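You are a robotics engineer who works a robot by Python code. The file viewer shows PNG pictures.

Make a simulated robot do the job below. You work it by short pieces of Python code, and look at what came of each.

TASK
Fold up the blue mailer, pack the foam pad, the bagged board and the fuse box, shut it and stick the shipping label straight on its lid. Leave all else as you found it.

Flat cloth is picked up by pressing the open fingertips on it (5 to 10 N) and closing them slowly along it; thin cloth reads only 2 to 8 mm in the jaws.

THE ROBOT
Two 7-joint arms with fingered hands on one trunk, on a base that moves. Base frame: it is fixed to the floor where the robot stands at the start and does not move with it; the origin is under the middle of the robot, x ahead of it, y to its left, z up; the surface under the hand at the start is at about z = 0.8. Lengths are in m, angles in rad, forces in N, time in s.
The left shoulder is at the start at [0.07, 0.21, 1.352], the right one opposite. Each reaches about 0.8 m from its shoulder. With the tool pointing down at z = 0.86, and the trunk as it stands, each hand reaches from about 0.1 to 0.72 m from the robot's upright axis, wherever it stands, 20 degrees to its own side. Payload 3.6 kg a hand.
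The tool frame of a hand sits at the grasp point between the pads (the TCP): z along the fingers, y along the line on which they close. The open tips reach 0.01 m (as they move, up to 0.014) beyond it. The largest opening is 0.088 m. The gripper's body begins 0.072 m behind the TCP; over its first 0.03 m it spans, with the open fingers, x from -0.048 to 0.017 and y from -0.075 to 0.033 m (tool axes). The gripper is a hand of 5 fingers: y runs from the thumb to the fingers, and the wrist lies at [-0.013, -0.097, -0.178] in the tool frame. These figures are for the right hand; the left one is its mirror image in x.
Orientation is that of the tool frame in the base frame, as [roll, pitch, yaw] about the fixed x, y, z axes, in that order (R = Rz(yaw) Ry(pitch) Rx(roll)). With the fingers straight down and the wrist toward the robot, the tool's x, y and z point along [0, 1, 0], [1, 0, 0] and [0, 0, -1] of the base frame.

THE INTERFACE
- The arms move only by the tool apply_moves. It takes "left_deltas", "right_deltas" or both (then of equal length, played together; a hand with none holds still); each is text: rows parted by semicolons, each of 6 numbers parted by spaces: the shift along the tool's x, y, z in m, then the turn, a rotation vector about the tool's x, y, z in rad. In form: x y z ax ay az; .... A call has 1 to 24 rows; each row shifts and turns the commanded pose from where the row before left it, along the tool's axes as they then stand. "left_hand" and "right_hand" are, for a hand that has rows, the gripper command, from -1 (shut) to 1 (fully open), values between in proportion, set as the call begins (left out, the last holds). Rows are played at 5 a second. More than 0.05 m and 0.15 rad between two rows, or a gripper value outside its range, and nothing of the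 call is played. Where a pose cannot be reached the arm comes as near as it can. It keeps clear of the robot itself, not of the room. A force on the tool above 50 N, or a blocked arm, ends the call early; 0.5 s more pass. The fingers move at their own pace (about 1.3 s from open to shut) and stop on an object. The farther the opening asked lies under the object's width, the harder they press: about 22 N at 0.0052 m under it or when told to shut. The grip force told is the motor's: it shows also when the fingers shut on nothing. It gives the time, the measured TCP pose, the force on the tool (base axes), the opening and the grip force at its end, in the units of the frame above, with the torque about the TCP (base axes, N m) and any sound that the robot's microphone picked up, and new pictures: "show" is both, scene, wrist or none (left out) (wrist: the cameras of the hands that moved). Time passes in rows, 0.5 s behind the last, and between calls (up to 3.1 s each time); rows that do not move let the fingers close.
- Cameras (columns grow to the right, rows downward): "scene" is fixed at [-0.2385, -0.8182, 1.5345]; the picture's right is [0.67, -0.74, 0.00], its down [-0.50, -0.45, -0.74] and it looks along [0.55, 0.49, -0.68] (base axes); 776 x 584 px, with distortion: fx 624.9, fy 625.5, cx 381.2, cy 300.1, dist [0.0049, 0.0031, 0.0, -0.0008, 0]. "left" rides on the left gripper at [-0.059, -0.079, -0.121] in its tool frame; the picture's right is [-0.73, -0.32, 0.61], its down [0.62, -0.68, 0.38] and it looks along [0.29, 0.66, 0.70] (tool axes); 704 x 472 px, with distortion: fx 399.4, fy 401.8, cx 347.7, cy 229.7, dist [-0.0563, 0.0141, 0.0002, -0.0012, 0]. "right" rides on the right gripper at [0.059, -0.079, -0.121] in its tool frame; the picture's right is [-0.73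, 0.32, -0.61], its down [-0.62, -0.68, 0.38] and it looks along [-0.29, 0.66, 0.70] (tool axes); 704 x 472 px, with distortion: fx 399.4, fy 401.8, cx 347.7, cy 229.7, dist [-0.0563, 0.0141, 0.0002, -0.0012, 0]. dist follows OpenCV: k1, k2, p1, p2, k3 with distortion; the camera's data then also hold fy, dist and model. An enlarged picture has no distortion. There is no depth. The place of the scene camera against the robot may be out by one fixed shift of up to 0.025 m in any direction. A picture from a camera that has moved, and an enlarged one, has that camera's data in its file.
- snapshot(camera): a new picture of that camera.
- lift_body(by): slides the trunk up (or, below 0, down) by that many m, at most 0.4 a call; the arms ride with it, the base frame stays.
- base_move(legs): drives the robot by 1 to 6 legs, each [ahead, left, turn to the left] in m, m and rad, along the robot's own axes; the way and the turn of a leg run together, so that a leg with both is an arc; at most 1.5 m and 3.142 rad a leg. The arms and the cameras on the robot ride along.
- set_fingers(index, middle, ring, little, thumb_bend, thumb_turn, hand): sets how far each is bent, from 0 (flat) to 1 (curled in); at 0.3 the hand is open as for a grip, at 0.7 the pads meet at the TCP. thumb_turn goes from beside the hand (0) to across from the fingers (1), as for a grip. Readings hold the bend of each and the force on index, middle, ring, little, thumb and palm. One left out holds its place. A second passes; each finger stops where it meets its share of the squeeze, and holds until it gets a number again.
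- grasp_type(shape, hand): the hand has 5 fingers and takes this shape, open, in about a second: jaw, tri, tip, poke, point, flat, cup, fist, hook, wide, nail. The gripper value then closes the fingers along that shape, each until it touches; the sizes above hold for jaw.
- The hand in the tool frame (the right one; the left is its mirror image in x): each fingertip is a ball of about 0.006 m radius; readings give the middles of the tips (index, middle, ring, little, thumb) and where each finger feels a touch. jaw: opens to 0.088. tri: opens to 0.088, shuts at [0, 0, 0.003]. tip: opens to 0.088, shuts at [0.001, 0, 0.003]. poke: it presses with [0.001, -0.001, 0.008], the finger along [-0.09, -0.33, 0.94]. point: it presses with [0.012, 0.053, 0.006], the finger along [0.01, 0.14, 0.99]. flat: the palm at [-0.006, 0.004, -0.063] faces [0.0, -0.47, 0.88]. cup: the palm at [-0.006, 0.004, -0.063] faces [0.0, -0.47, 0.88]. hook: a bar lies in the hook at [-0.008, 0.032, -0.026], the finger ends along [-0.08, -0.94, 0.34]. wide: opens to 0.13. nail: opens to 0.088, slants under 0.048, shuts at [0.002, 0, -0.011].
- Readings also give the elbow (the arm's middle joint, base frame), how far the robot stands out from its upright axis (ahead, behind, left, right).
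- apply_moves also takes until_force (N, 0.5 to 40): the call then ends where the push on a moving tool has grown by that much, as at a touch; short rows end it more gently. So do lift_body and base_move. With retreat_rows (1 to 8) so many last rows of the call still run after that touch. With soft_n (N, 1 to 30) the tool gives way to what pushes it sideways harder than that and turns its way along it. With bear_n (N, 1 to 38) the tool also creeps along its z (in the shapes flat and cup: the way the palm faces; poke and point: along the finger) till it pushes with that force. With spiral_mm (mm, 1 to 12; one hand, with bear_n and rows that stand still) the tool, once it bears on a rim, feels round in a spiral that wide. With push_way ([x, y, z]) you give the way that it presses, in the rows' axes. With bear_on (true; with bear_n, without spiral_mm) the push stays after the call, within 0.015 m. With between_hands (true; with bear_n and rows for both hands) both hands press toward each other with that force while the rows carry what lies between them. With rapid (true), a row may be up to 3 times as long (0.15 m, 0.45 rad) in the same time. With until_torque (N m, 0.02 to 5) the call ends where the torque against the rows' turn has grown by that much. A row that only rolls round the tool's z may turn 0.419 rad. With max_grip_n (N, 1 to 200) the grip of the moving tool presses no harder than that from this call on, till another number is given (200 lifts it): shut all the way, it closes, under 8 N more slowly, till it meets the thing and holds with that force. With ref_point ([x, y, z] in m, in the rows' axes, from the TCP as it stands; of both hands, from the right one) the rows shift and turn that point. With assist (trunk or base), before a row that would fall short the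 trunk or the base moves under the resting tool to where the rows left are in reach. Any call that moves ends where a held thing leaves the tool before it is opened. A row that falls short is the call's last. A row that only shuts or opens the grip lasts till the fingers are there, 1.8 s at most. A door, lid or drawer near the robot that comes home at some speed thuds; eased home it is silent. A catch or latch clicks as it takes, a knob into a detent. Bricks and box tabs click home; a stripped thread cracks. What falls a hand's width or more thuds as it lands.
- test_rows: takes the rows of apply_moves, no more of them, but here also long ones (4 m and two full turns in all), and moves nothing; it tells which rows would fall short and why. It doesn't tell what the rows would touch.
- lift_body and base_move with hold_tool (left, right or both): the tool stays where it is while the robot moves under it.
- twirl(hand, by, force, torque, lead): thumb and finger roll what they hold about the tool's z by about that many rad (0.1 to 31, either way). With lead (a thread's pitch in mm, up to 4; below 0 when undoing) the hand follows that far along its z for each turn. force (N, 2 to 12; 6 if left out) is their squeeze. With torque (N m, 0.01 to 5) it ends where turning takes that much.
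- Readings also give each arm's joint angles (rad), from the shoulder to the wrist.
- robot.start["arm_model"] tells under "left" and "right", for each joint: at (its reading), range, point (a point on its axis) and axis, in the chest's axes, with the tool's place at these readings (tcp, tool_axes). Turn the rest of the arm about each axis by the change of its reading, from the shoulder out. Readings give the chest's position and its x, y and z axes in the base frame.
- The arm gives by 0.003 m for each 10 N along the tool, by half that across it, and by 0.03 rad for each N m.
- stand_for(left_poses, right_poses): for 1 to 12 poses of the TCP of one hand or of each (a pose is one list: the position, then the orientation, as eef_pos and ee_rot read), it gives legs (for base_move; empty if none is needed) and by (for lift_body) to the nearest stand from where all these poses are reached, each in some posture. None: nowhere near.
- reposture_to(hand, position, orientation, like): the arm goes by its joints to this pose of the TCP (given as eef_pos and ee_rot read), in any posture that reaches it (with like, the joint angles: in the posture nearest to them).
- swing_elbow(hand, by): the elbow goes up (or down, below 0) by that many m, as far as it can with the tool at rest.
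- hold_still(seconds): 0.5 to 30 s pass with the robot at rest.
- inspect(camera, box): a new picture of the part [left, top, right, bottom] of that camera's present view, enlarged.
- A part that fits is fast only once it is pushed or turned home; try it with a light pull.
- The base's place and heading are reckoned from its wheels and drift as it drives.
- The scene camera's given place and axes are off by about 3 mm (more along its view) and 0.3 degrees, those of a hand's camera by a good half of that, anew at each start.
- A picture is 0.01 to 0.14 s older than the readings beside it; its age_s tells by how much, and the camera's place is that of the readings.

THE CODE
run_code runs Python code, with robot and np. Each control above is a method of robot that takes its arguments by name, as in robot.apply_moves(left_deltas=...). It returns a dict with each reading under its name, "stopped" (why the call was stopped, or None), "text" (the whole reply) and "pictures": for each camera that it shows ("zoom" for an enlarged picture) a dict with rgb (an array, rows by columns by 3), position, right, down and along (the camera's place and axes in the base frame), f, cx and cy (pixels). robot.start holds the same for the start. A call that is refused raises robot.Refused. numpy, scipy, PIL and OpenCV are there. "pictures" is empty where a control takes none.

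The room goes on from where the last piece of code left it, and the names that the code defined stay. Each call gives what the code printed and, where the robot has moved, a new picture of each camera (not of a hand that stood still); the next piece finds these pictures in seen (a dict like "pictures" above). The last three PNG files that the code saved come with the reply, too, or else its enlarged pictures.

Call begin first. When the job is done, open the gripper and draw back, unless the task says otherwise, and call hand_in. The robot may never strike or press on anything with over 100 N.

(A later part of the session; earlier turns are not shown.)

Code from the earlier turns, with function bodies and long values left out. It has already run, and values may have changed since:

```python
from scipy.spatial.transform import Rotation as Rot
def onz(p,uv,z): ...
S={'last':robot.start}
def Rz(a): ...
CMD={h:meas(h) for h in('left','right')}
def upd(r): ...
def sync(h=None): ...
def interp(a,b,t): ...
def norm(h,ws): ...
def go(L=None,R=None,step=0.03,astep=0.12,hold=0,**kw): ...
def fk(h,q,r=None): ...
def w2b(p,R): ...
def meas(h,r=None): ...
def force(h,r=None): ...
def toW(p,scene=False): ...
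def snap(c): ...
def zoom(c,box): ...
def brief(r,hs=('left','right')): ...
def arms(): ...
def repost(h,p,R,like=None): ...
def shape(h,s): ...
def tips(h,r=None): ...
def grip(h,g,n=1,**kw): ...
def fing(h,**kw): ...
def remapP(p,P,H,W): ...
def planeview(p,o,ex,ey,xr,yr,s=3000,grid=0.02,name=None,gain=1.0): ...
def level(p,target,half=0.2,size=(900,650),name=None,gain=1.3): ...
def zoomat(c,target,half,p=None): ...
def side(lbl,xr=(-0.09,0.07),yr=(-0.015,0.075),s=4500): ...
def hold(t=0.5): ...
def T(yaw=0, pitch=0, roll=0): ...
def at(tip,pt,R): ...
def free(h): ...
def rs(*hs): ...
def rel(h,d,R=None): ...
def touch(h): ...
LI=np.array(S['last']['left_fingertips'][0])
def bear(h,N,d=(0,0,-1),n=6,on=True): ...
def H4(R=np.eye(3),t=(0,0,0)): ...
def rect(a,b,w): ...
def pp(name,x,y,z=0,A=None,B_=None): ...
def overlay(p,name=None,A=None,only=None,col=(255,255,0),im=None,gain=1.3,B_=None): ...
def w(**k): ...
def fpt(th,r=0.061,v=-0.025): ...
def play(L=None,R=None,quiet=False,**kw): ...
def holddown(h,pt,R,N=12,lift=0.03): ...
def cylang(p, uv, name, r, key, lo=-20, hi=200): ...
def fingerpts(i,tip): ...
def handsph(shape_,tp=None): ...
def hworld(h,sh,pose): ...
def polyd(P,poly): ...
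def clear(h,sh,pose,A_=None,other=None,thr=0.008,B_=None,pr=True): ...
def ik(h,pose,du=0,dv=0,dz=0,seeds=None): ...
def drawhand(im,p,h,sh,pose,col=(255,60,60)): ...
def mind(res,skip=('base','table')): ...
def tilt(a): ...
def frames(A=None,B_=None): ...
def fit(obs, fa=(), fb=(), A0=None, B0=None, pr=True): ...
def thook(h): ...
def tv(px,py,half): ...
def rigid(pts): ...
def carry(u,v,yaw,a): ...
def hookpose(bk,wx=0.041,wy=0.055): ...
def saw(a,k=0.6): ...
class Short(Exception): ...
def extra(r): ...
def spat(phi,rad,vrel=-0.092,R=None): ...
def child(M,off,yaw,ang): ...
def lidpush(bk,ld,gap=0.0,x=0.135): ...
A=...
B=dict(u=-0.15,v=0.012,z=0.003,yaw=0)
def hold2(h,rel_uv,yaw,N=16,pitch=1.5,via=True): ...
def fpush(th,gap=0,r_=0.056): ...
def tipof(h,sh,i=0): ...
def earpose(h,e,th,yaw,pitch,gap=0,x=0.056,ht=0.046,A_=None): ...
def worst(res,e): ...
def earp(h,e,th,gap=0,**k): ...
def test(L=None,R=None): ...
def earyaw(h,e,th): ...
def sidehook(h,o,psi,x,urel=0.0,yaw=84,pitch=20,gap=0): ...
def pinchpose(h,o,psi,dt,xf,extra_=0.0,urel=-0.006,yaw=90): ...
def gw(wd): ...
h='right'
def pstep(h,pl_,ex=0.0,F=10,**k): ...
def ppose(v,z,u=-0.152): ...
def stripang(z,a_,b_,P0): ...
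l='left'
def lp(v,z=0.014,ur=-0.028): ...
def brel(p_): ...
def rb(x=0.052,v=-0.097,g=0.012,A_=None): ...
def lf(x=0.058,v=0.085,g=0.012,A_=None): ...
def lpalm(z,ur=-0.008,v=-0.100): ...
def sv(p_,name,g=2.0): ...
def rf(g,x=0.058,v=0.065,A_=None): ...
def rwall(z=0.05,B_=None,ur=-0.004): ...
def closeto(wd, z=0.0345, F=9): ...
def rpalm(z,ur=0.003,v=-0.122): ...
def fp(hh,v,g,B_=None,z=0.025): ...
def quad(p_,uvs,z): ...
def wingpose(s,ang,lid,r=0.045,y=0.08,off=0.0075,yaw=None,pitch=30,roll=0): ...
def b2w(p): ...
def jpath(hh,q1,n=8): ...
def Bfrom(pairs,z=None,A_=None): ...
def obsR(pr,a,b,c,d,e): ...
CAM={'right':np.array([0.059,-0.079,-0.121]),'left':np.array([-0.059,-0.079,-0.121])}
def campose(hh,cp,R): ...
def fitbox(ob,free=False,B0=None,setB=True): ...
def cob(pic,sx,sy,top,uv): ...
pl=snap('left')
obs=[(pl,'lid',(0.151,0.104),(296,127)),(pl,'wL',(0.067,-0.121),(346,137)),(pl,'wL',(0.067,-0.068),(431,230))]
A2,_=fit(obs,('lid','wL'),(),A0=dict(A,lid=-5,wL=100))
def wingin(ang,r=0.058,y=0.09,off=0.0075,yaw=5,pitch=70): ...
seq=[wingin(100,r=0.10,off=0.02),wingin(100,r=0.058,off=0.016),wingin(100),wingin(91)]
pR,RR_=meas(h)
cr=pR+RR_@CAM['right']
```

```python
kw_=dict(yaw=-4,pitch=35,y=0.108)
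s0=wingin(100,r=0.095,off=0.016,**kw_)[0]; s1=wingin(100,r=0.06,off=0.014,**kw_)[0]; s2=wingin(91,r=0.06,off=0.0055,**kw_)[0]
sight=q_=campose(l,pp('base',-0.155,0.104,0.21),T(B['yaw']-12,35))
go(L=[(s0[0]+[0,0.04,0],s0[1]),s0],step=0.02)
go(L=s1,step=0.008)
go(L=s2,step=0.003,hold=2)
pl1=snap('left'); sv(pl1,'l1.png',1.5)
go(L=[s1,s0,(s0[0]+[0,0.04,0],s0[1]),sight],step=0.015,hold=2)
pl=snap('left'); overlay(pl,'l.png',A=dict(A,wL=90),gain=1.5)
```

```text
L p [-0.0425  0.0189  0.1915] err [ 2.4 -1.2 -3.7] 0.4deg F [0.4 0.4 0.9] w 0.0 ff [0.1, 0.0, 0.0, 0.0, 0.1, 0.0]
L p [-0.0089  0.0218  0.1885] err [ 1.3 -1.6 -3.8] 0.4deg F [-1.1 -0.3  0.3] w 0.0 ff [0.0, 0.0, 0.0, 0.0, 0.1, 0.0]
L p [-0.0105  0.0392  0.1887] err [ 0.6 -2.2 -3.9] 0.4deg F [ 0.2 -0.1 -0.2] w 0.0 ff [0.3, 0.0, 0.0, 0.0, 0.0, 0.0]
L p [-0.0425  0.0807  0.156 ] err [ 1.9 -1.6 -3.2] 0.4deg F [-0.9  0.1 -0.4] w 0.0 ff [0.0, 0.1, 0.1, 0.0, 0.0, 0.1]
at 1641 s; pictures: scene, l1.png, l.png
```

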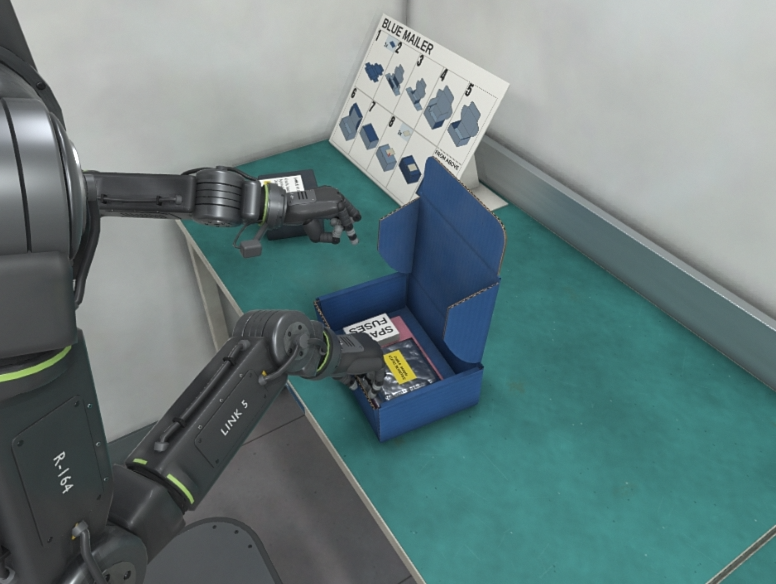

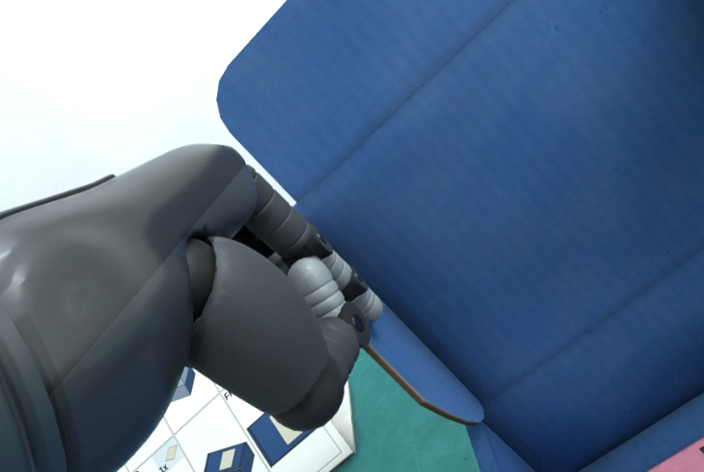

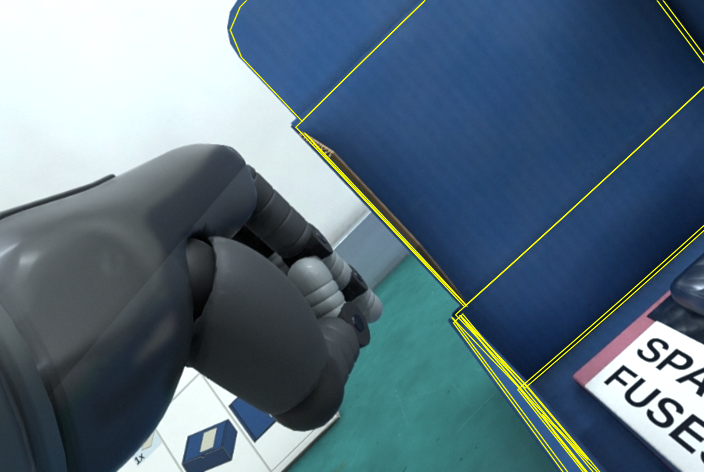

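```python
A['wL']=93
sync()
grip(h,gw(0.035),2)
go(R=rel(h,(0,0,0.045)),step=0.012)
go(R=(np.array([-0.12,-0.26,0.17]),T(25,35)),L=(np.array([-0.12,0.10,0.22]),T(-15,35)),step=0.025)
shape(h,'poke'); shape(l,'jaw'); grip(l,gw(0.05),1)
pl=snap('left'); pr=snap('right'); overlay(pr,'r.png',gain=1.5); overlay(pl,'l.png',gain=1.5); arms()
```

```text
R p [-0.1403 -0.0917  0.054 ] err [-0.   1.2 -6.7] 0.5deg F [ 0.3 -0.  -0.7] w 0.0342 ff [0.0, 0.0, 0.1, 0.0, 0.1, 0.0]
R p [-0.1427 -0.0915  0.0977] err [-2.5  1.5 -8. ] 0.7deg F [-0.2 -0.3 -0.1] w 0.0342 ff [0.1, 0.1, 0.0, 0.0, 0.1, 0.1]
L p [-0.1213  0.101   0.2204] err [-1.3  1.   0.4] 0.4deg F [0.9 0.4 0.3] w 0.0 ff [0.1, 0.1, 0.0, 0.0, 0.0, 0.0]
R p [-0.1209 -0.2575  0.164 ] err [-0.9  2.5 -6. ] 0.7deg F [-0.8 -0.1  1. ] w 0.0342 ff [0.1, 0.0, 0.1, 0.0, 0.0, 0.0]
L p [-0.1214  0.1008  0.2204] err [-1.4  0.8  0.4] 0.4deg F [-0.5 -0.8  0.2] w 0.0483 ff [0.0, 0.1, 0.1, 0.0, 0.0, 0.0]
left q [-0.361, 0.562, -0.511, 2.389, -0.487, -0.716, 0.789] elbowW [-0.5107  0.354   0.2808]
right q [-0.614, 0.873, -0.086, 2.096, 0.024, -0.051, 0.627] elbowW [-0.5313 -0.4503  0.361 ]
chestW [-0.5103 -0.0095  0.5398] base [-0.1894, -0.2499, -0.268]
at 1651 s; pictures: scene, right, left, r.png, l.png
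```

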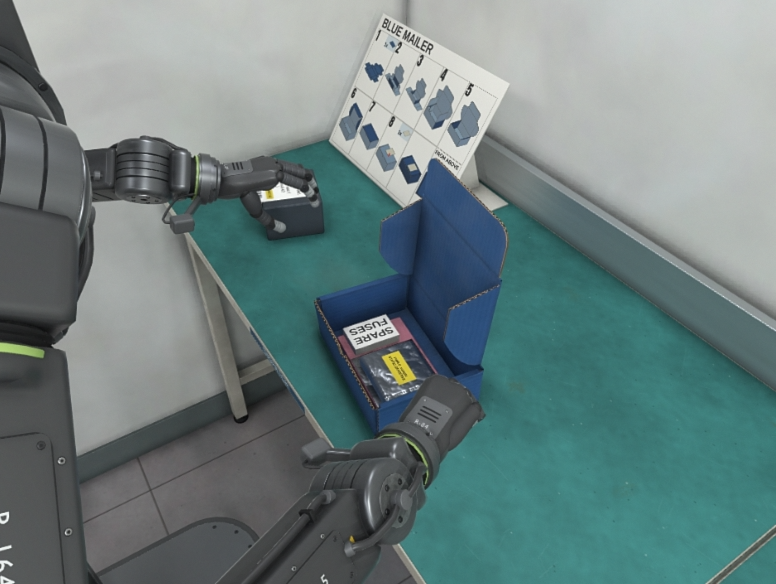

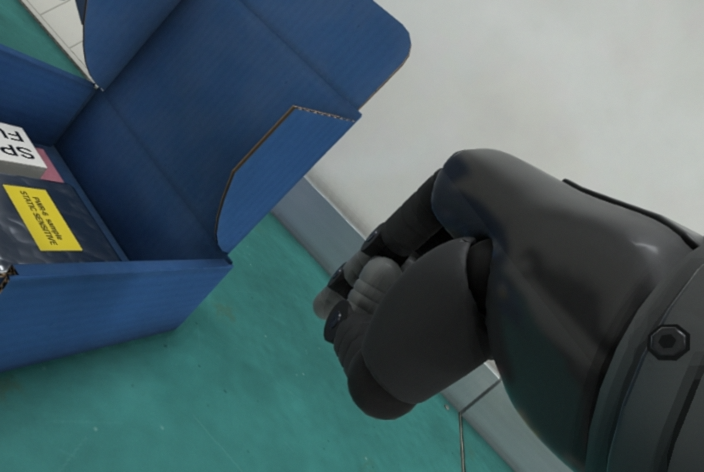

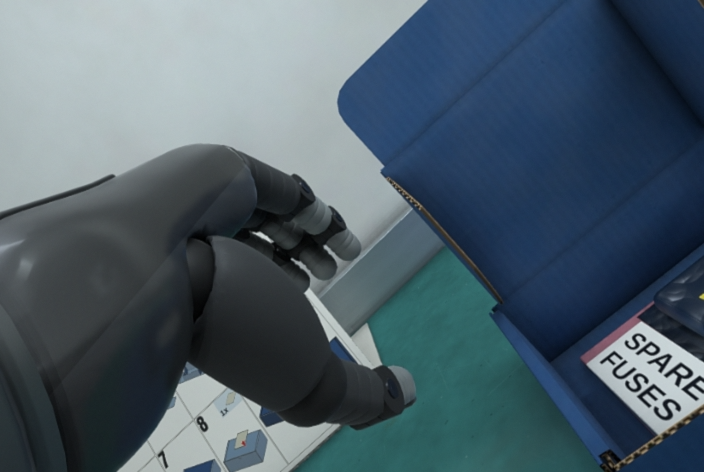

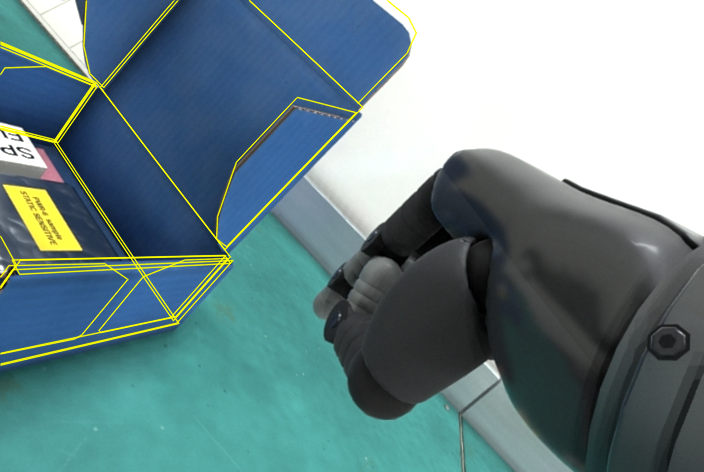

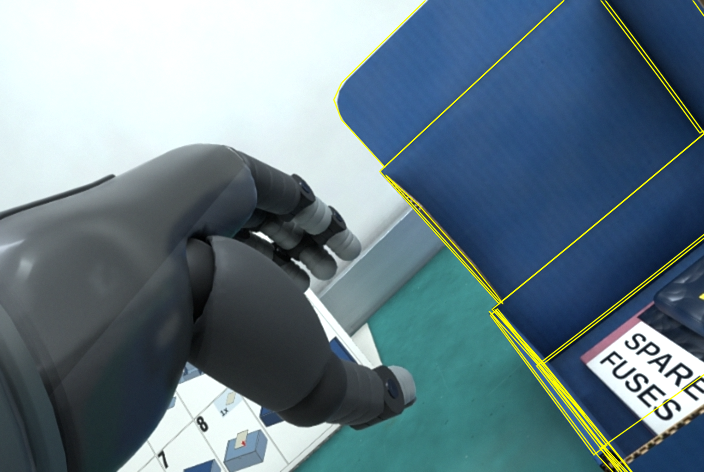

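```python
sync()
def tuckpose(th,lid,pitch,s=0.054,y=0.03,off=-0.0015,yaw=0,tip=np.array([0,0,0.003])):
    A_=dict(A,tuck=th,lid=lid); p=pp('tuck',s,y,off,A_); R=T(B['yaw']+yaw,pitch)
    return at(tip,p,R),A_
print(brel(pp('tuck',0.054,0.03,0)))
TP=[(0,-5,12),(10,-5,25),(25,-5,38),(40,-5,50),(55,-5,60),(70,-5,68),(85,-5,75),(100,-5,82),(115,-5,88)]
for th,ld,pt_ in TP:
    q_,A_=tuckpose(th,ld,pt_,yaw=4); print(th,np.round(q_[0],3),ik(l,q_),end=' '); clear(l,'shut',q_,A_,thr=0.004)
q0=tuckpose(0,-5,12,yaw=4)[0]
test(L=[(np.array([-0.06,0.03,0.33]),T(-5,25)),(q0[0]+[0,0,0.04],q0[1])]+[tuckpose(*t_,yaw=4)[0] for t_ in TP])
```

```text
[0.0937 0.03   0.2789]
0 [ 0.047 -0.035  0.285] (np.float64(0.0), array([ 0.37, -0.37, -0.38,  1.73, -0.45, -1.38,  0.24]), array([-0.32,  0.08,  0.29])) left shut | tuck/little3:-6 tuck/ring3:-4 tuck/middle3:-2 tuck/index2:-2 tuck/index3:-1 tuck/thumb3:-1 tuck/ring2:1
10 [ 0.037 -0.034  0.284] (np.float64(0.0), array([ 0.41, -0.01, -0.73,  1.85, -0.39, -1.31,  0.67]), array([-0.3 ,  0.18,  0.27])) left shut | tuck/little3:-6 tuck/ring3:-4 tuck/index2:-3 tuck/middle3:-3 tuck/index3:-2 tuck/thumb3:-1 tuck/ring2:0
25 [ 0.023 -0.032  0.281] (np.float64(0.0), array([ 0.22, -0.01, -0.72,  1.91, -0.68, -1.03,  0.73]), array([-0.36,  0.18,  0.25])) left shut | tuck/little3:-6 tuck/ring3:-4 tuck/middle3:-2 tuck/index2:-2 tuck/index3:-2 tuck/thumb3:-1 tuck/ring2:1
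40 [ 0.01  -0.03   0.274] (np.float64(0.0), array([ 0.08,  0.  , -0.72,  1.88, -1.02, -0.78,  0.97]), array([-0.4 ,  0.18,  0.24])) left shut | tuck/little3:-5 tuck/ring3:-4 tuck/middle3:-2 tuck/index3:-1 tuck/index2:-1 tuck/thumb3:-1 tuck/ring2:2
55 [-0.001 -0.029  0.264] (np.float64(0.0), array([ 0.08,  0.1 , -0.82,  1.8 , -1.39, -0.77,  1.39]), array([-0.4 ,  0.21,  0.23])) left shut | tuck/little3:-3 tuck/ring3:-3 tuck/middle3:-2 tuck/index3:-1 tuck/thumb3:-1 tuck/index2:0 tuck/ring2:3
70 [-0.008 -0.028  0.252] (np.float64(0.0), array([ 0.13,  0.17, -0.93,  1.69, -1.65, -0.88,  1.71]), array([-0.39,  0.23,  0.24])) left shut | tuck/ring3:-2 tuck/middle3:-2 tuck/index3:-1 tuck/little3:-1 tuck/thumb3:-1 tuck/index2:2
85 [-0.013 -0.027  0.238] (np.float64(0.0), array([ 0.18,  0.19, -1.01,  1.55, -1.84, -1.01,  1.93]), array([-0.37,  0.24,  0.24])) left shut | tuck/middle3:-2 tuck/ring3:-2 tuck/index3:-1 tuck/thumb3:-1 tuck/little3:1 tuck/index2:3
100 [-0.013 -0.027  0.224] (np.float64(0.0), array([ 0.19,  0.14, -1.01,  1.37, -2.05, -1.11,  2.14]), array([-0.37,  0.22,  0.24])) left shut | tuck/index3:-2 tuck/middle3:-2 tuck/ring3:-1 tuck/thumb3:-1 tuck/little3:3 tuck/thumb2:4
115 [-0.01  -0.027  0.21 ] (np.float64(0.0), array([ 0.23,  0.08, -1.02,  1.16, -2.19, -1.25,  2.3 ]), array([-0.36,  0.2 ,  0.24])) left shut | tuck/index3:-2 tuck/middle3:-2 tuck/thumb3:-1 tuck/ring3:0 tuck/thumb2:2
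  TEST: left hand would fall short: row 2, 3 (row 2: the arm would meet the robot's body; short by 0.125 m and 0.227 rad; another posture of the arm reaches the last pose; with assist the robot looks for a place from which the rows are in reach) | left fingertips at the last pose, as now bent (base frame): [[0.287, -0.41, 1.04], [0.292, -0.396, 1.041], [0.294, -0.383, 1.042], [0.289, -0.367, 1.044], [0.28
at 1651 s; pictures: scene
```

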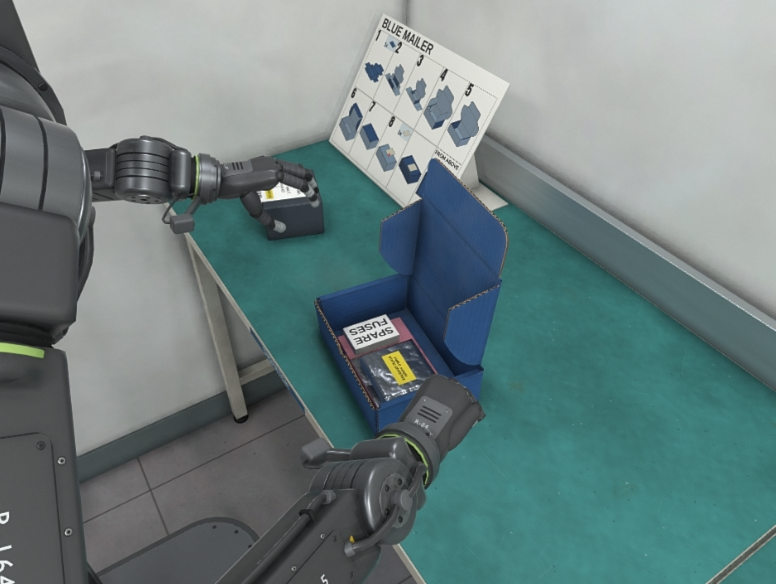

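```python
TP=[(0,-5,16),(10,-5,27),(25,-5,38),(40,-5,50),(55,-5,60),(70,-5,68),(85,-5,75),(100,-5,80),(115,-5,85)]
kwR=dict(y=-0.04,yaw=4)
for th,ld,pt_ in TP:
    q_,A_=tuckpose(th,ld,pt_,**kwR); print(th,np.round(q_[0],3),ik(h,q_))
q0=tuckpose(*TP[0],**kwR)[0]
test(R=[(np.array([-0.08,-0.2,0.3]),T(10,30)),(q0[0]+[-0.01,0,0.04],q0[1])]+[tuckpose(*t_,**kwR)[0] for t_ in TP])
```

```text
0 [ 0.037 -0.105  0.285] (np.float64(0.0), array([ 0.26, -0.2 , -0.23,  2.  , -0.36, -1.38,  0.18]), array([-0.34, -0.15,  0.26]))
10 [ 0.027 -0.103  0.284] (np.float64(0.0), array([ 0.27,  0.2 , -0.54,  2.08, -0.35, -1.3 ,  0.64]), array([-0.34, -0.26,  0.25]))
25 [ 0.013 -0.101  0.281] (np.float64(0.0), array([ 0.08,  0.14, -0.51,  2.12, -0.59, -1.03,  0.68]), array([-0.39, -0.25,  0.24]))
40 [ 0.    -0.1    0.274] (np.float64(0.0), array([-0.13,  0.01, -0.42,  2.08, -0.91, -0.63,  0.79]), array([-0.46, -0.21,  0.23]))
55 [-0.01  -0.098  0.264] (np.float64(0.0), array([-0.16,  0.11, -0.5 ,  1.99, -1.43, -0.58,  1.35]), array([-0.47, -0.24,  0.23]))
70 [-0.018 -0.097  0.252] (np.float64(0.0), array([-0.3 , -0.18, -0.25,  1.87,  0.58,  0.33, -0.86]), array([-0.51, -0.16,  0.24]))
85 [-0.022 -0.096  0.238] (np.float64(0.0), array([-0.28, -0.13, -0.27,  1.73,  0.37,  0.55, -0.62]), array([-0.5 , -0.17,  0.24]))
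100 [-0.023 -0.096  0.224] (np.float64(0.0), array([-0.21, -0.05, -0.34,  1.59,  0.43,  0.75, -0.61]), array([-0.48, -0.19,  0.24]))
115 [-0.02  -0.097  0.21 ] (np.float64(0.0), array([-0.14, -0.01, -0.39,  1.43,  0.43,  0.94, -0.57]), array([-0.46, -0.2 ,  0.23]))
  TEST: right hand would fall short: row 1, 5, 6, 7, 8, 9, 10, 11 (row 1: joint 4 at its end (1 is at the shoulder); short by 0.01 m and 0.017 rad; another posture of the arm reaches the last pose; with assist the robot looks for a place from which the rows are in reach) | right fingertips at the last pose, as now bent (base frame): [[0.261, -0.468, 1.011], [0.217, -0.464, 1.01], [0.207, -0.474, 1.008], [
at 1651 s; pictures: scene
```

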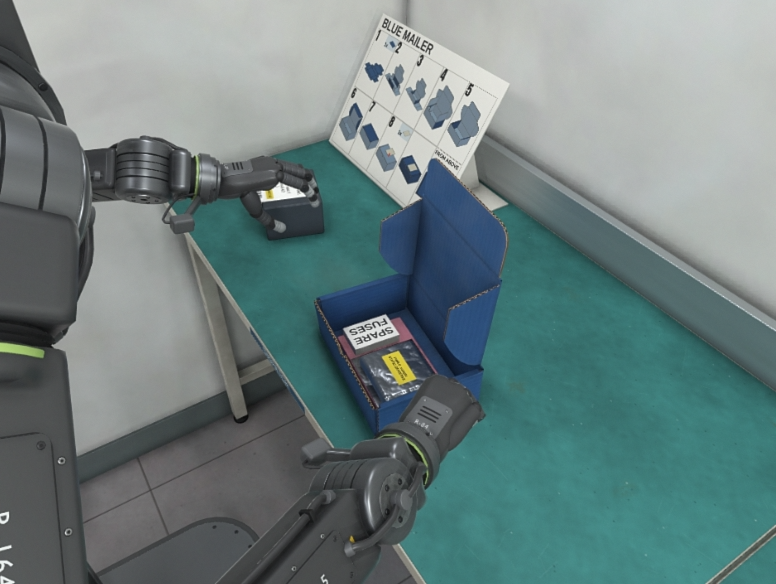

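```python
r=robot.base_move(legs=[[-0.04,-0.14,0]]); upd(r); extra(r); sync()
r=robot.lift_body(by=0.04); upd(r); extra(r); sync()
arms()
TP=[(0,-5,14),(10,-5,26),(25,-5,38),(40,-5,50),(55,-5,60),(70,-5,68),(85,-5,75),(100,-5,80),(115,-5,85)]
kwL=dict(y=0.02,yaw=-4)
q0=tuckpose(*TP[0],**kwL)[0]
test(L=[(np.array([-0.06,-0.03,0.32]),T(-10,25)),(q0[0]+[-0.005,0,0.04],q0[1])]+[tuckpose(*t_,**kwL)[0] for t_ in TP])
pl=snap('left'); overlay(pl,'l.png',gain=1.5)
```

```text
left q [-0.36, 0.562, -0.513, 2.389, -0.489, -0.717, 0.791] elbowW [-0.5539  0.2127  0.3196]
right q [-0.616, 0.873, -0.086, 2.091, -0.038, -0.044, 0.691] elbowW [-0.5686 -0.5898  0.4009]
chestW [-0.5507 -0.1499  0.5791] base [-0.2687, -0.3741, -0.27]
  TEST: every row is in reach | left fingertips at the last pose, as now bent (base frame): [[0.284, -0.419, 1.04], [0.291, -0.406, 1.041], [0.294, -0.393, 1.042], [0.292, -0.377, 1.045], [0.281, -0.412, 0.979]]
at 1654 s; pictures: scene, right, left, l.png
```

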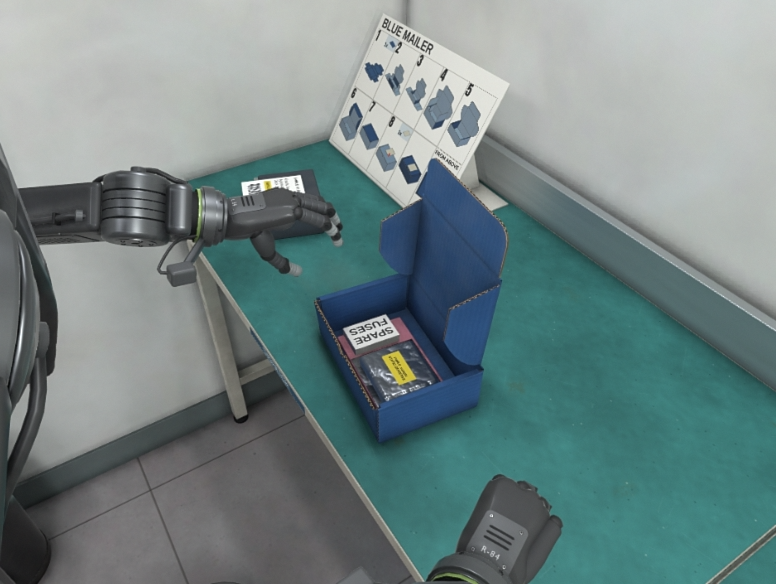

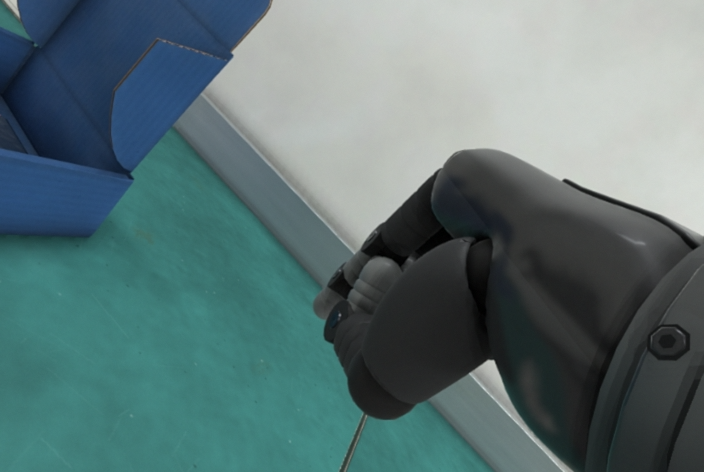

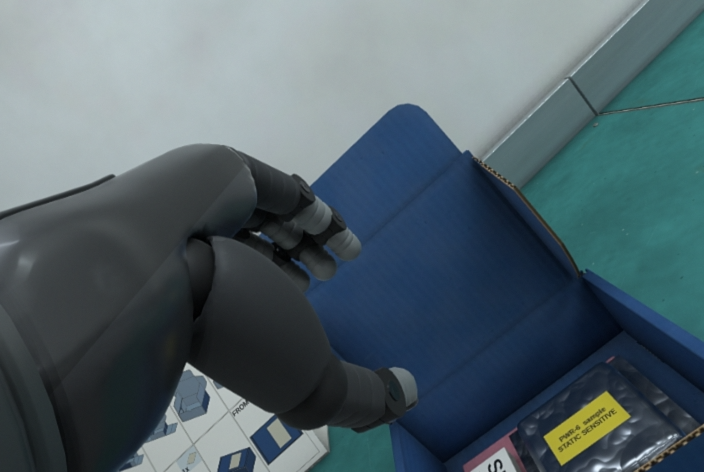

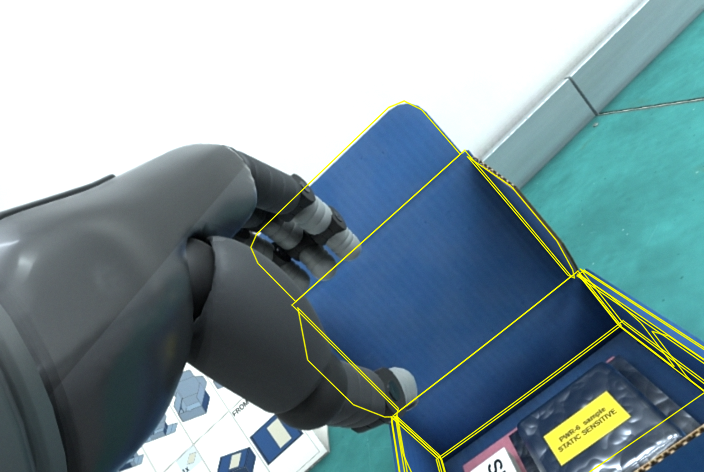

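```python
qR=(np.array([0.02,-0.33,0.20]),T(50,55)); print(ik(h,qR)[0])
go(L=[(np.array([-0.06,-0.03,0.325]),T(-10,25)),(q0[0]+[-0.003,0,0.045],q0[1])],R=[(np.array([-0.08,-0.36,0.2]),T(40,45)),qR],step=0.025,hold=2)
pl=snap('left'); pr=snap('right'); overlay(pr,'r.png',gain=1.5); overlay(pl,'l.png',gain=1.5)
```

```text
0.0
L p [ 0.0411 -0.0438  0.3297] err [-1.4  1.2  0.1] 0.4deg F [-0.6 -0.2  1.6] w 0.0483 ff [0.0, 0.1, 0.1, 0.1, 0.0, 0.1]
R p [ 0.0214 -0.3296  0.2003] err [1.4 0.4 0.3] 0.0deg F [-0.3  0.1 -0.4] w 0.0 ff [0.0, 0.0, 0.0, 0.0, 0.0, 0.0]
at 1658 s; pictures: scene, right, left, r.png, l.png
```

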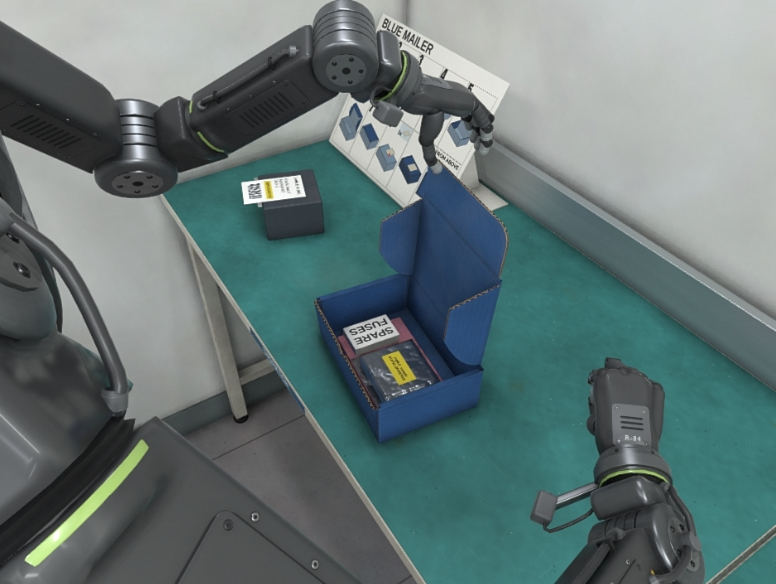

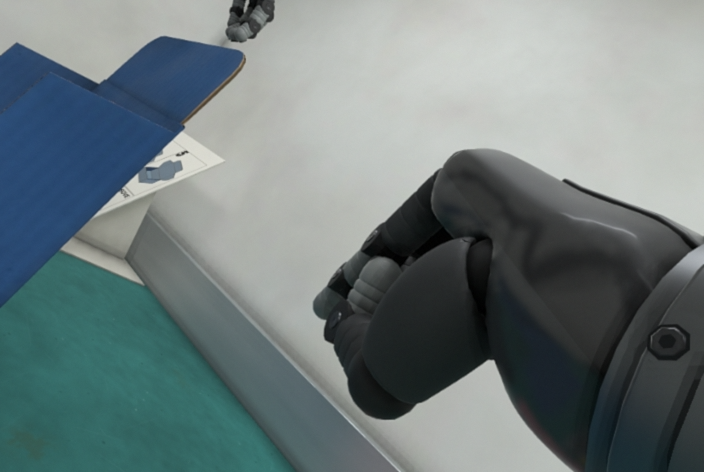

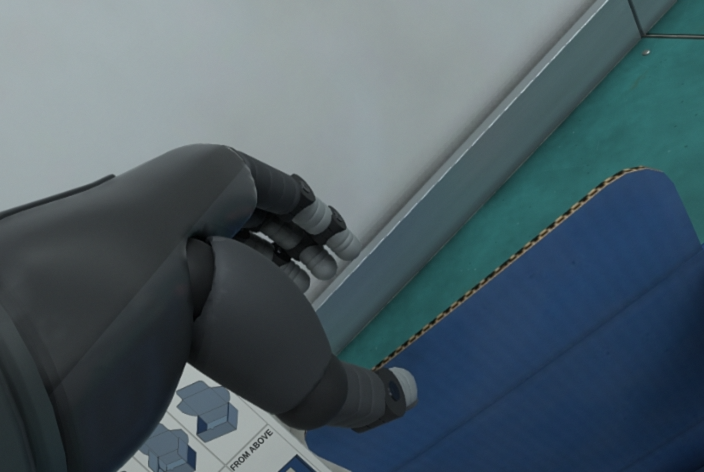

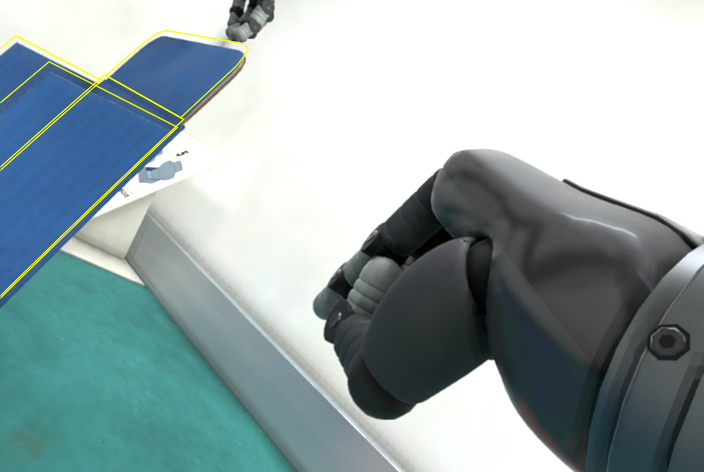

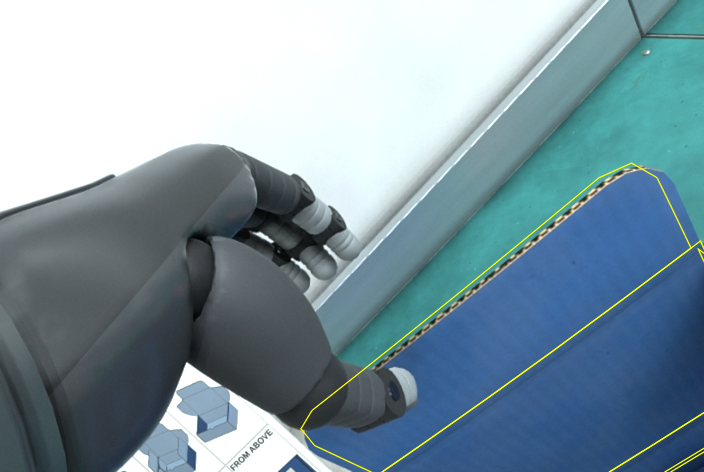

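```python
qR=(np.array([-0.05,-0.32,0.21]),T(62,50)); print(ik(h,qR)[0])
def tp_(th,ld,pt_,s=0.054,dz=-0.002):
    q_,_=tuckpose(th,ld,pt_,s=s,**kwL); return (q_[0]+[0,0,dz],q_[1])
go(R=qR,step=0.025)
grip(l,gw(0.035),1)
go(L=tp_(0,-5,14),step=0.008,until_force=3)
pl=snap('left'); pr=snap('right'); overlay(pr,'r.png',gain=1.5)
```

```text
0.0
R p [-0.0487 -0.3198  0.2111] err [1.3 0.2 1.1] 0.3deg F [-0.7 -0.2 -0.3] w 0.0 ff [0.0, 0.0, 0.1, 0.0, 0.0, 0.0]
L p [ 0.0411 -0.0438  0.3297] err [-1.4  1.2  0.1] 0.4deg F [-0.1 -0.3 -0.3] w 0.033 ff [0.1, 0.0, 0.0, 0.0, 0.0, 0.0]
L p [ 0.044  -0.0438  0.2831] err [-1.5  1.2  0.5] 0.3deg F [-0.7  0.   0.8] w 0.0341 ff [0.1, 0.0, 0.0, 0.0, 0.1, 0.0]
at 1662 s; pictures: scene, right, left, r.png
```

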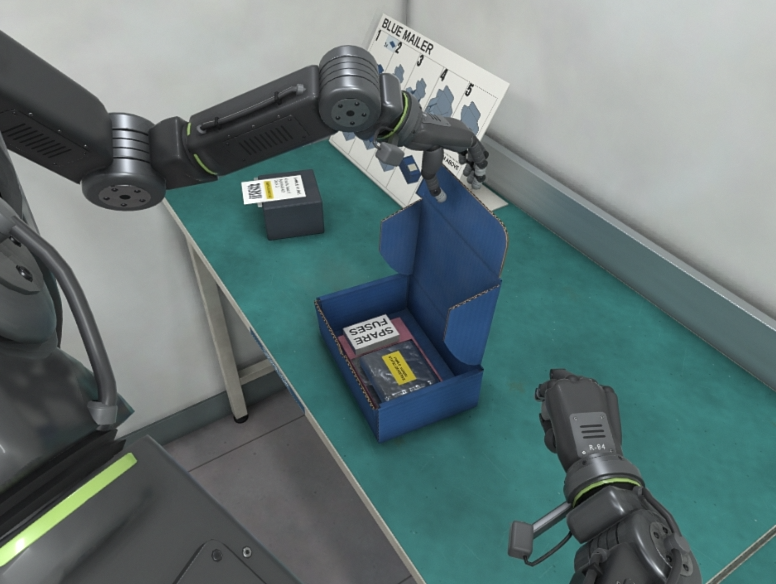

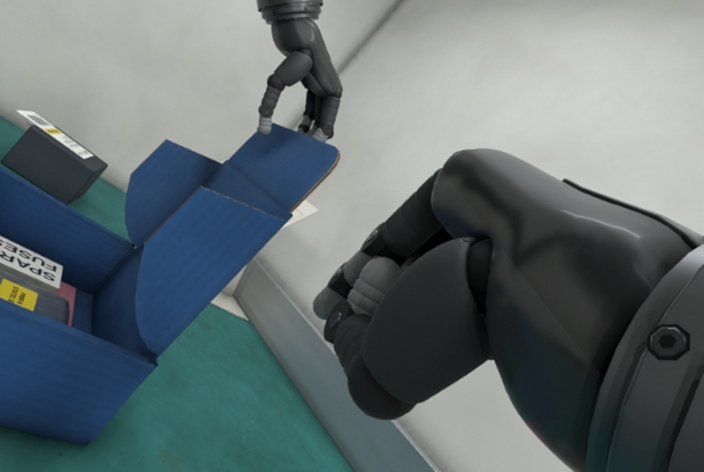

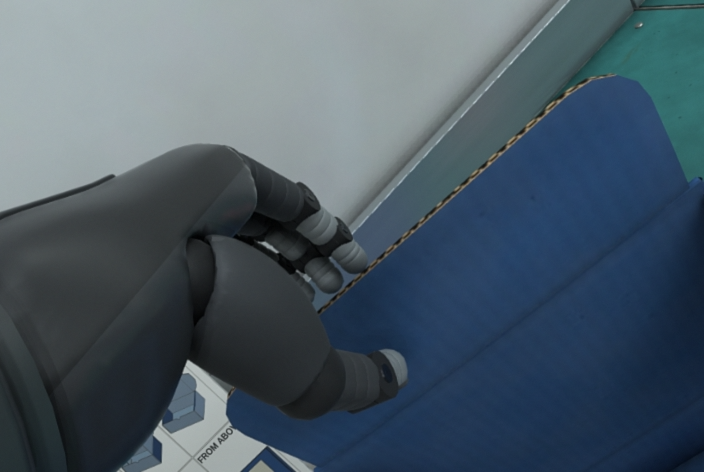

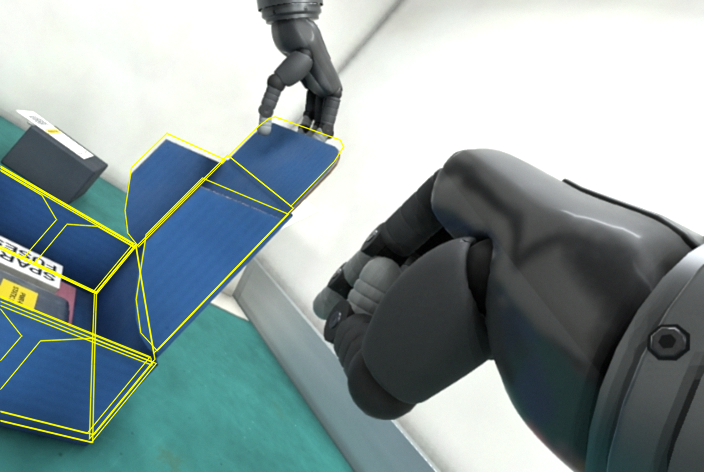

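```python
go(L=tp_(0,-5,14,s=0.051),step=0.004)
grip(l,-1,3)
print(S['last'].get('left_touch'))
S['holding']=True
go(L=[tp_(*t_,s=0.051) for t_ in TP[1:4]],step=0.005,astep=0.06,hold=2)
pl=snap('left'); pr=snap('right'); overlay(pr,'r.png',A=dict(A,tuck=40),gain=1.5)
```

```text
L p [ 0.0433 -0.0434  0.28  ] err [-1.9  1.6  0.4] 0.4deg F [-0.2  0.1 -0.8] w 0.0341 ff [0.0, 0.1, 0.1, 0.1, 0.0, 0.0]
L p [ 0.0434 -0.0436  0.28  ] err [-1.8  1.4  0.4] 0.3deg F [-0.2  0.1  1.1] w 0.0 ff [12.4, 4.2, 2.4, 0.3, 19.7, 0.0]
[[-0.0059, -0.0003, 0.0018], [0.0069, -0.0018, 0.0015], [0.0233, -0.0048, -0.0011], None, [0.0003, -0.0037, 0.0036]]
L p [ 0.0077 -0.0407  0.2722] err [-2.6 -0.7  2.6] 0.1deg F [-2.2 -1.9  6.5] w 0.0 ff [16.6, 4.1, 3.3, 1.1, 23.5, 0.0]
at 1669 s; pictures: scene, left, r.png
```

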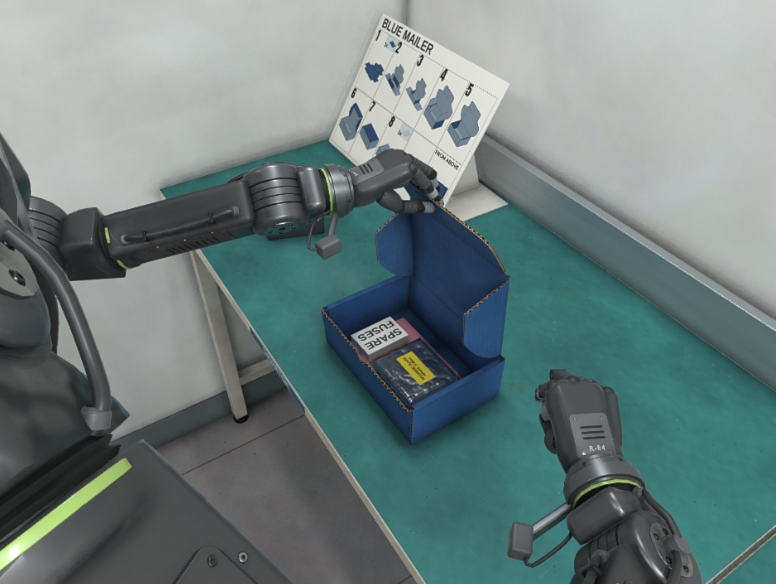

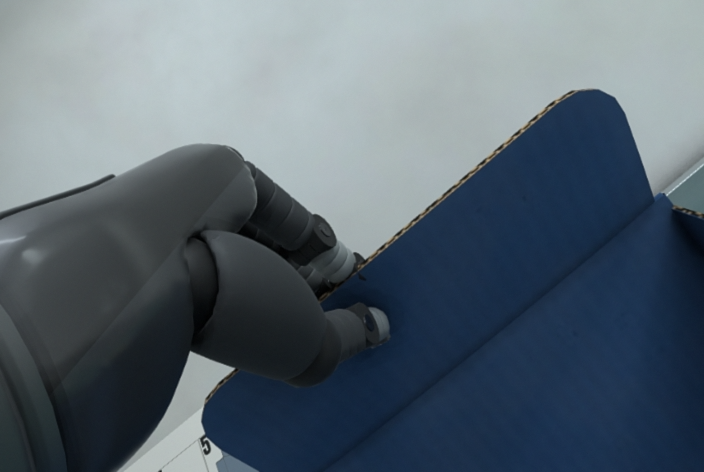

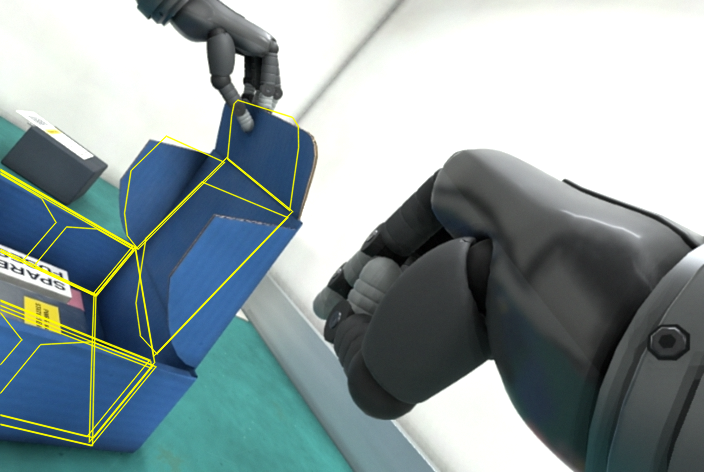

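```python
ps=snap('scene')
obs=[cob(pr,1,-1,1,(196,376)),cob(pr,1,-1,0,(135,452)),(pr,'lid',(0.149,-0.106,-0.002),(302,222)),(pr,'wR',(0.067,0.119),(216,216)),(pr,'wR',(0.067,0.066),(170,276)),(pr,'wL',(0.067,-0.119),(150,141)),
     (pl,'lid',(0.151,-0.104),(664,194)),(pl,'tuck',(0.067,-0.08),(575,92)),(pr,'tuck',(0.048,-0.099),(316,146)),
     cob(ps,-1,-1,0,(412,445)),cob(ps,-1,-1,1,(412,407)),cob(ps,1,-1,1,(503,360)),cob(ps,-1,1,1,(323,308))]
A2,B2=fit(obs,('lid','tuck'),('u','v','yaw'),A0=dict(A,tuck=30,lid=0))
overlay(pr,'r.png',A=A2,B_=B2,gain=1.5); overlay(pl,'l.png',A=A2,B_=B2,gain=1.5)
```

```text
{'lid': np.float64(3.8), 'tuck': np.float64(28.3)} {'u': np.float64(-0.0355), 'v': np.float64(-0.067), 'yaw': np.float64(1.0226)} res [-2.  4. -3.  3.  1.  1. -5. -4. -5. -2. -3. -5.  0. -5. -2.  5. -4. 13.  3. -1.  5.  3.  5. -0.  4. -1.]
at 1669 s; pictures: r.png, l.png
```

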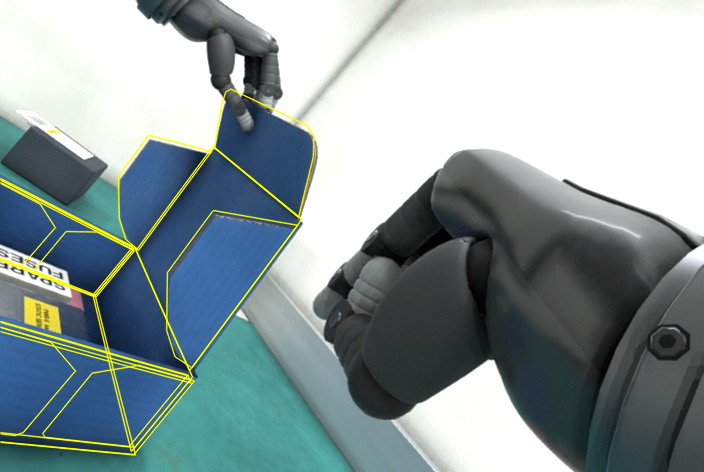

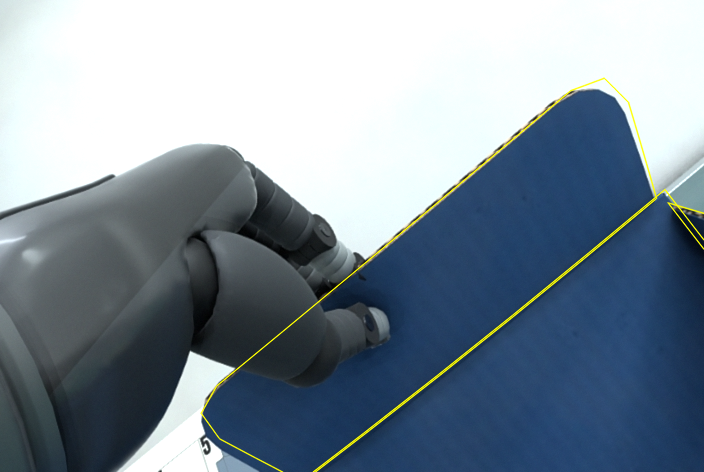

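```python
A.update(A2); B.update(B2)
def inpanel(nm,p,A_=None):
    o=pp(nm,0,0,0,A_); M_=np.array([pp(nm,1,0,0,A_)-o,pp(nm,0,1,0,A_)-o,pp(nm,0,0,1,A_)-o]); return M_@(p-o)
pm_,Rm_=meas(l); pinch=pm_+Rm_@np.array([0,0,0.003]); loc=inpanel('tuck',pinch); print(loc)
Rnow=CMD[l][1]; w0=A['lid']+A['tuck']; axv=Rz(B['yaw'])@np.array([0,-1,0])
def tq(th,ld,rot):
    A_=dict(A,tuck=th,lid=ld); p=pp('tuck',loc[0],loc[1],loc[2],A_)
    R=Rot.from_rotvec(axv*np.radians(rot)).as_matrix()@Rnow
    return at(np.array([0,0,0.003]),p,R)
PT=[tq(40,2,5),tq(55,1,12),tq(70,0,20),tq(85,0,27),tq(100,0,33),tq(115,0,38)]
print([np.round(q_[0],3).tolist() for q_ in PT], PT[-1][1])
test(L=PT)
go(L=PT[:3],step=0.005,astep=0.06,hold=2)
pl=snap('left'); pr=snap('right'); overlay(pr,'r.png',A=dict(A,tuck=70,lid=0),gain=1.5)
```

```text
[ 0.0473  0.025  -0.0053]
[[0.005, -0.041, 0.268], [-0.0, -0.041, 0.26], [-0.004, -0.041, 0.249], [-0.008, -0.041, 0.237], [-0.008, -0.041, 0.224], [-0.006, -0.041, 0.212]] [[ 0.1588  0.0246  0.987 ]
 [ 0.9777 -0.1433 -0.1537]
 [ 0.1377  0.9894 -0.0468]]
  TEST: every row is in reach | left fingertips at the last pose, as now bent (base frame): [[0.288, -0.424, 1.016], [0.293, -0.41, 1.015], [0.296, -0.397, 1.015], [0.292, -0.381, 1.018], [0.288, -0.418, 1.006]]
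L p [-0.0069 -0.041   0.2535] err [-2.8 -0.1  4.2] 0.5deg F [-1.2 -2.7  5.6] w 0.0 ff [14.9, 4.5, 4.0, 0.4, 19.5, 0.1]
at 1671 s; pictures: scene, left, r.png
```

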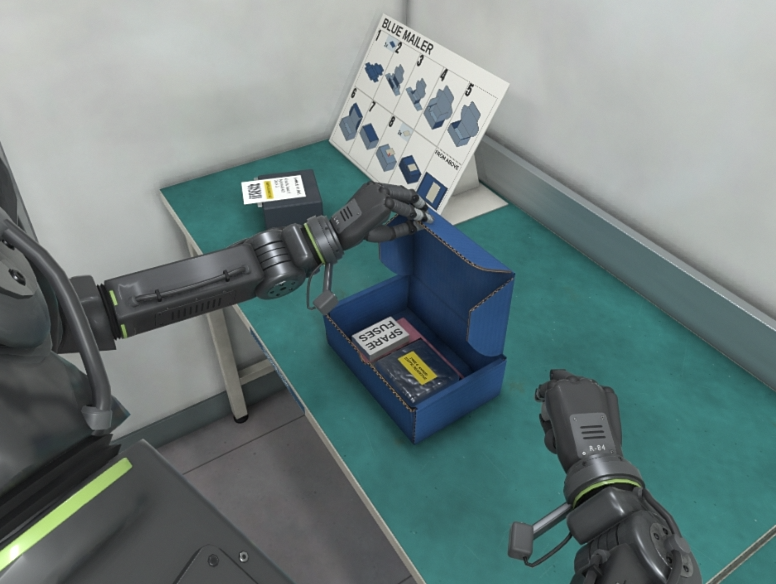

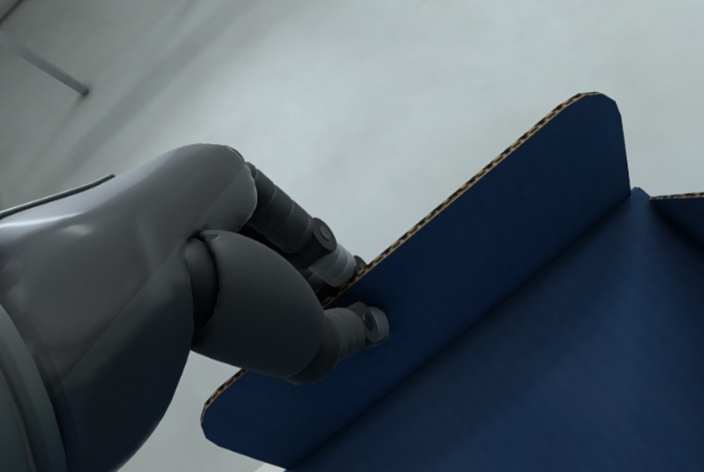

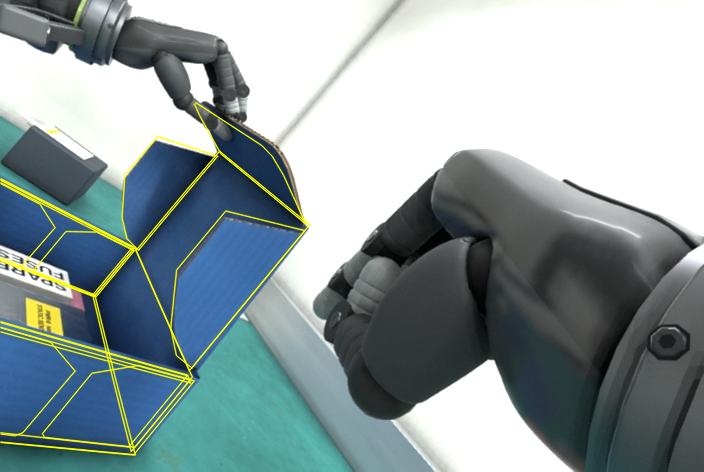

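```python
go(L=PT[3:6],step=0.005,astep=0.06,hold=2)
pl=snap('left'); pr=snap('right'); overlay(pr,'r.png',A=dict(A,tuck=108,lid=0),gain=1.5)
```

```text
L p [-0.0087 -0.0412  0.2163] err [-3.1 -0.3  4.2] 0.6deg F [-1.5 -1.3  8.3] w 0.0 ff [17.4, 5.8, 6.7, 0.0, 21.7, 0.0]
at 1673 s; pictures: scene, left, r.png
```

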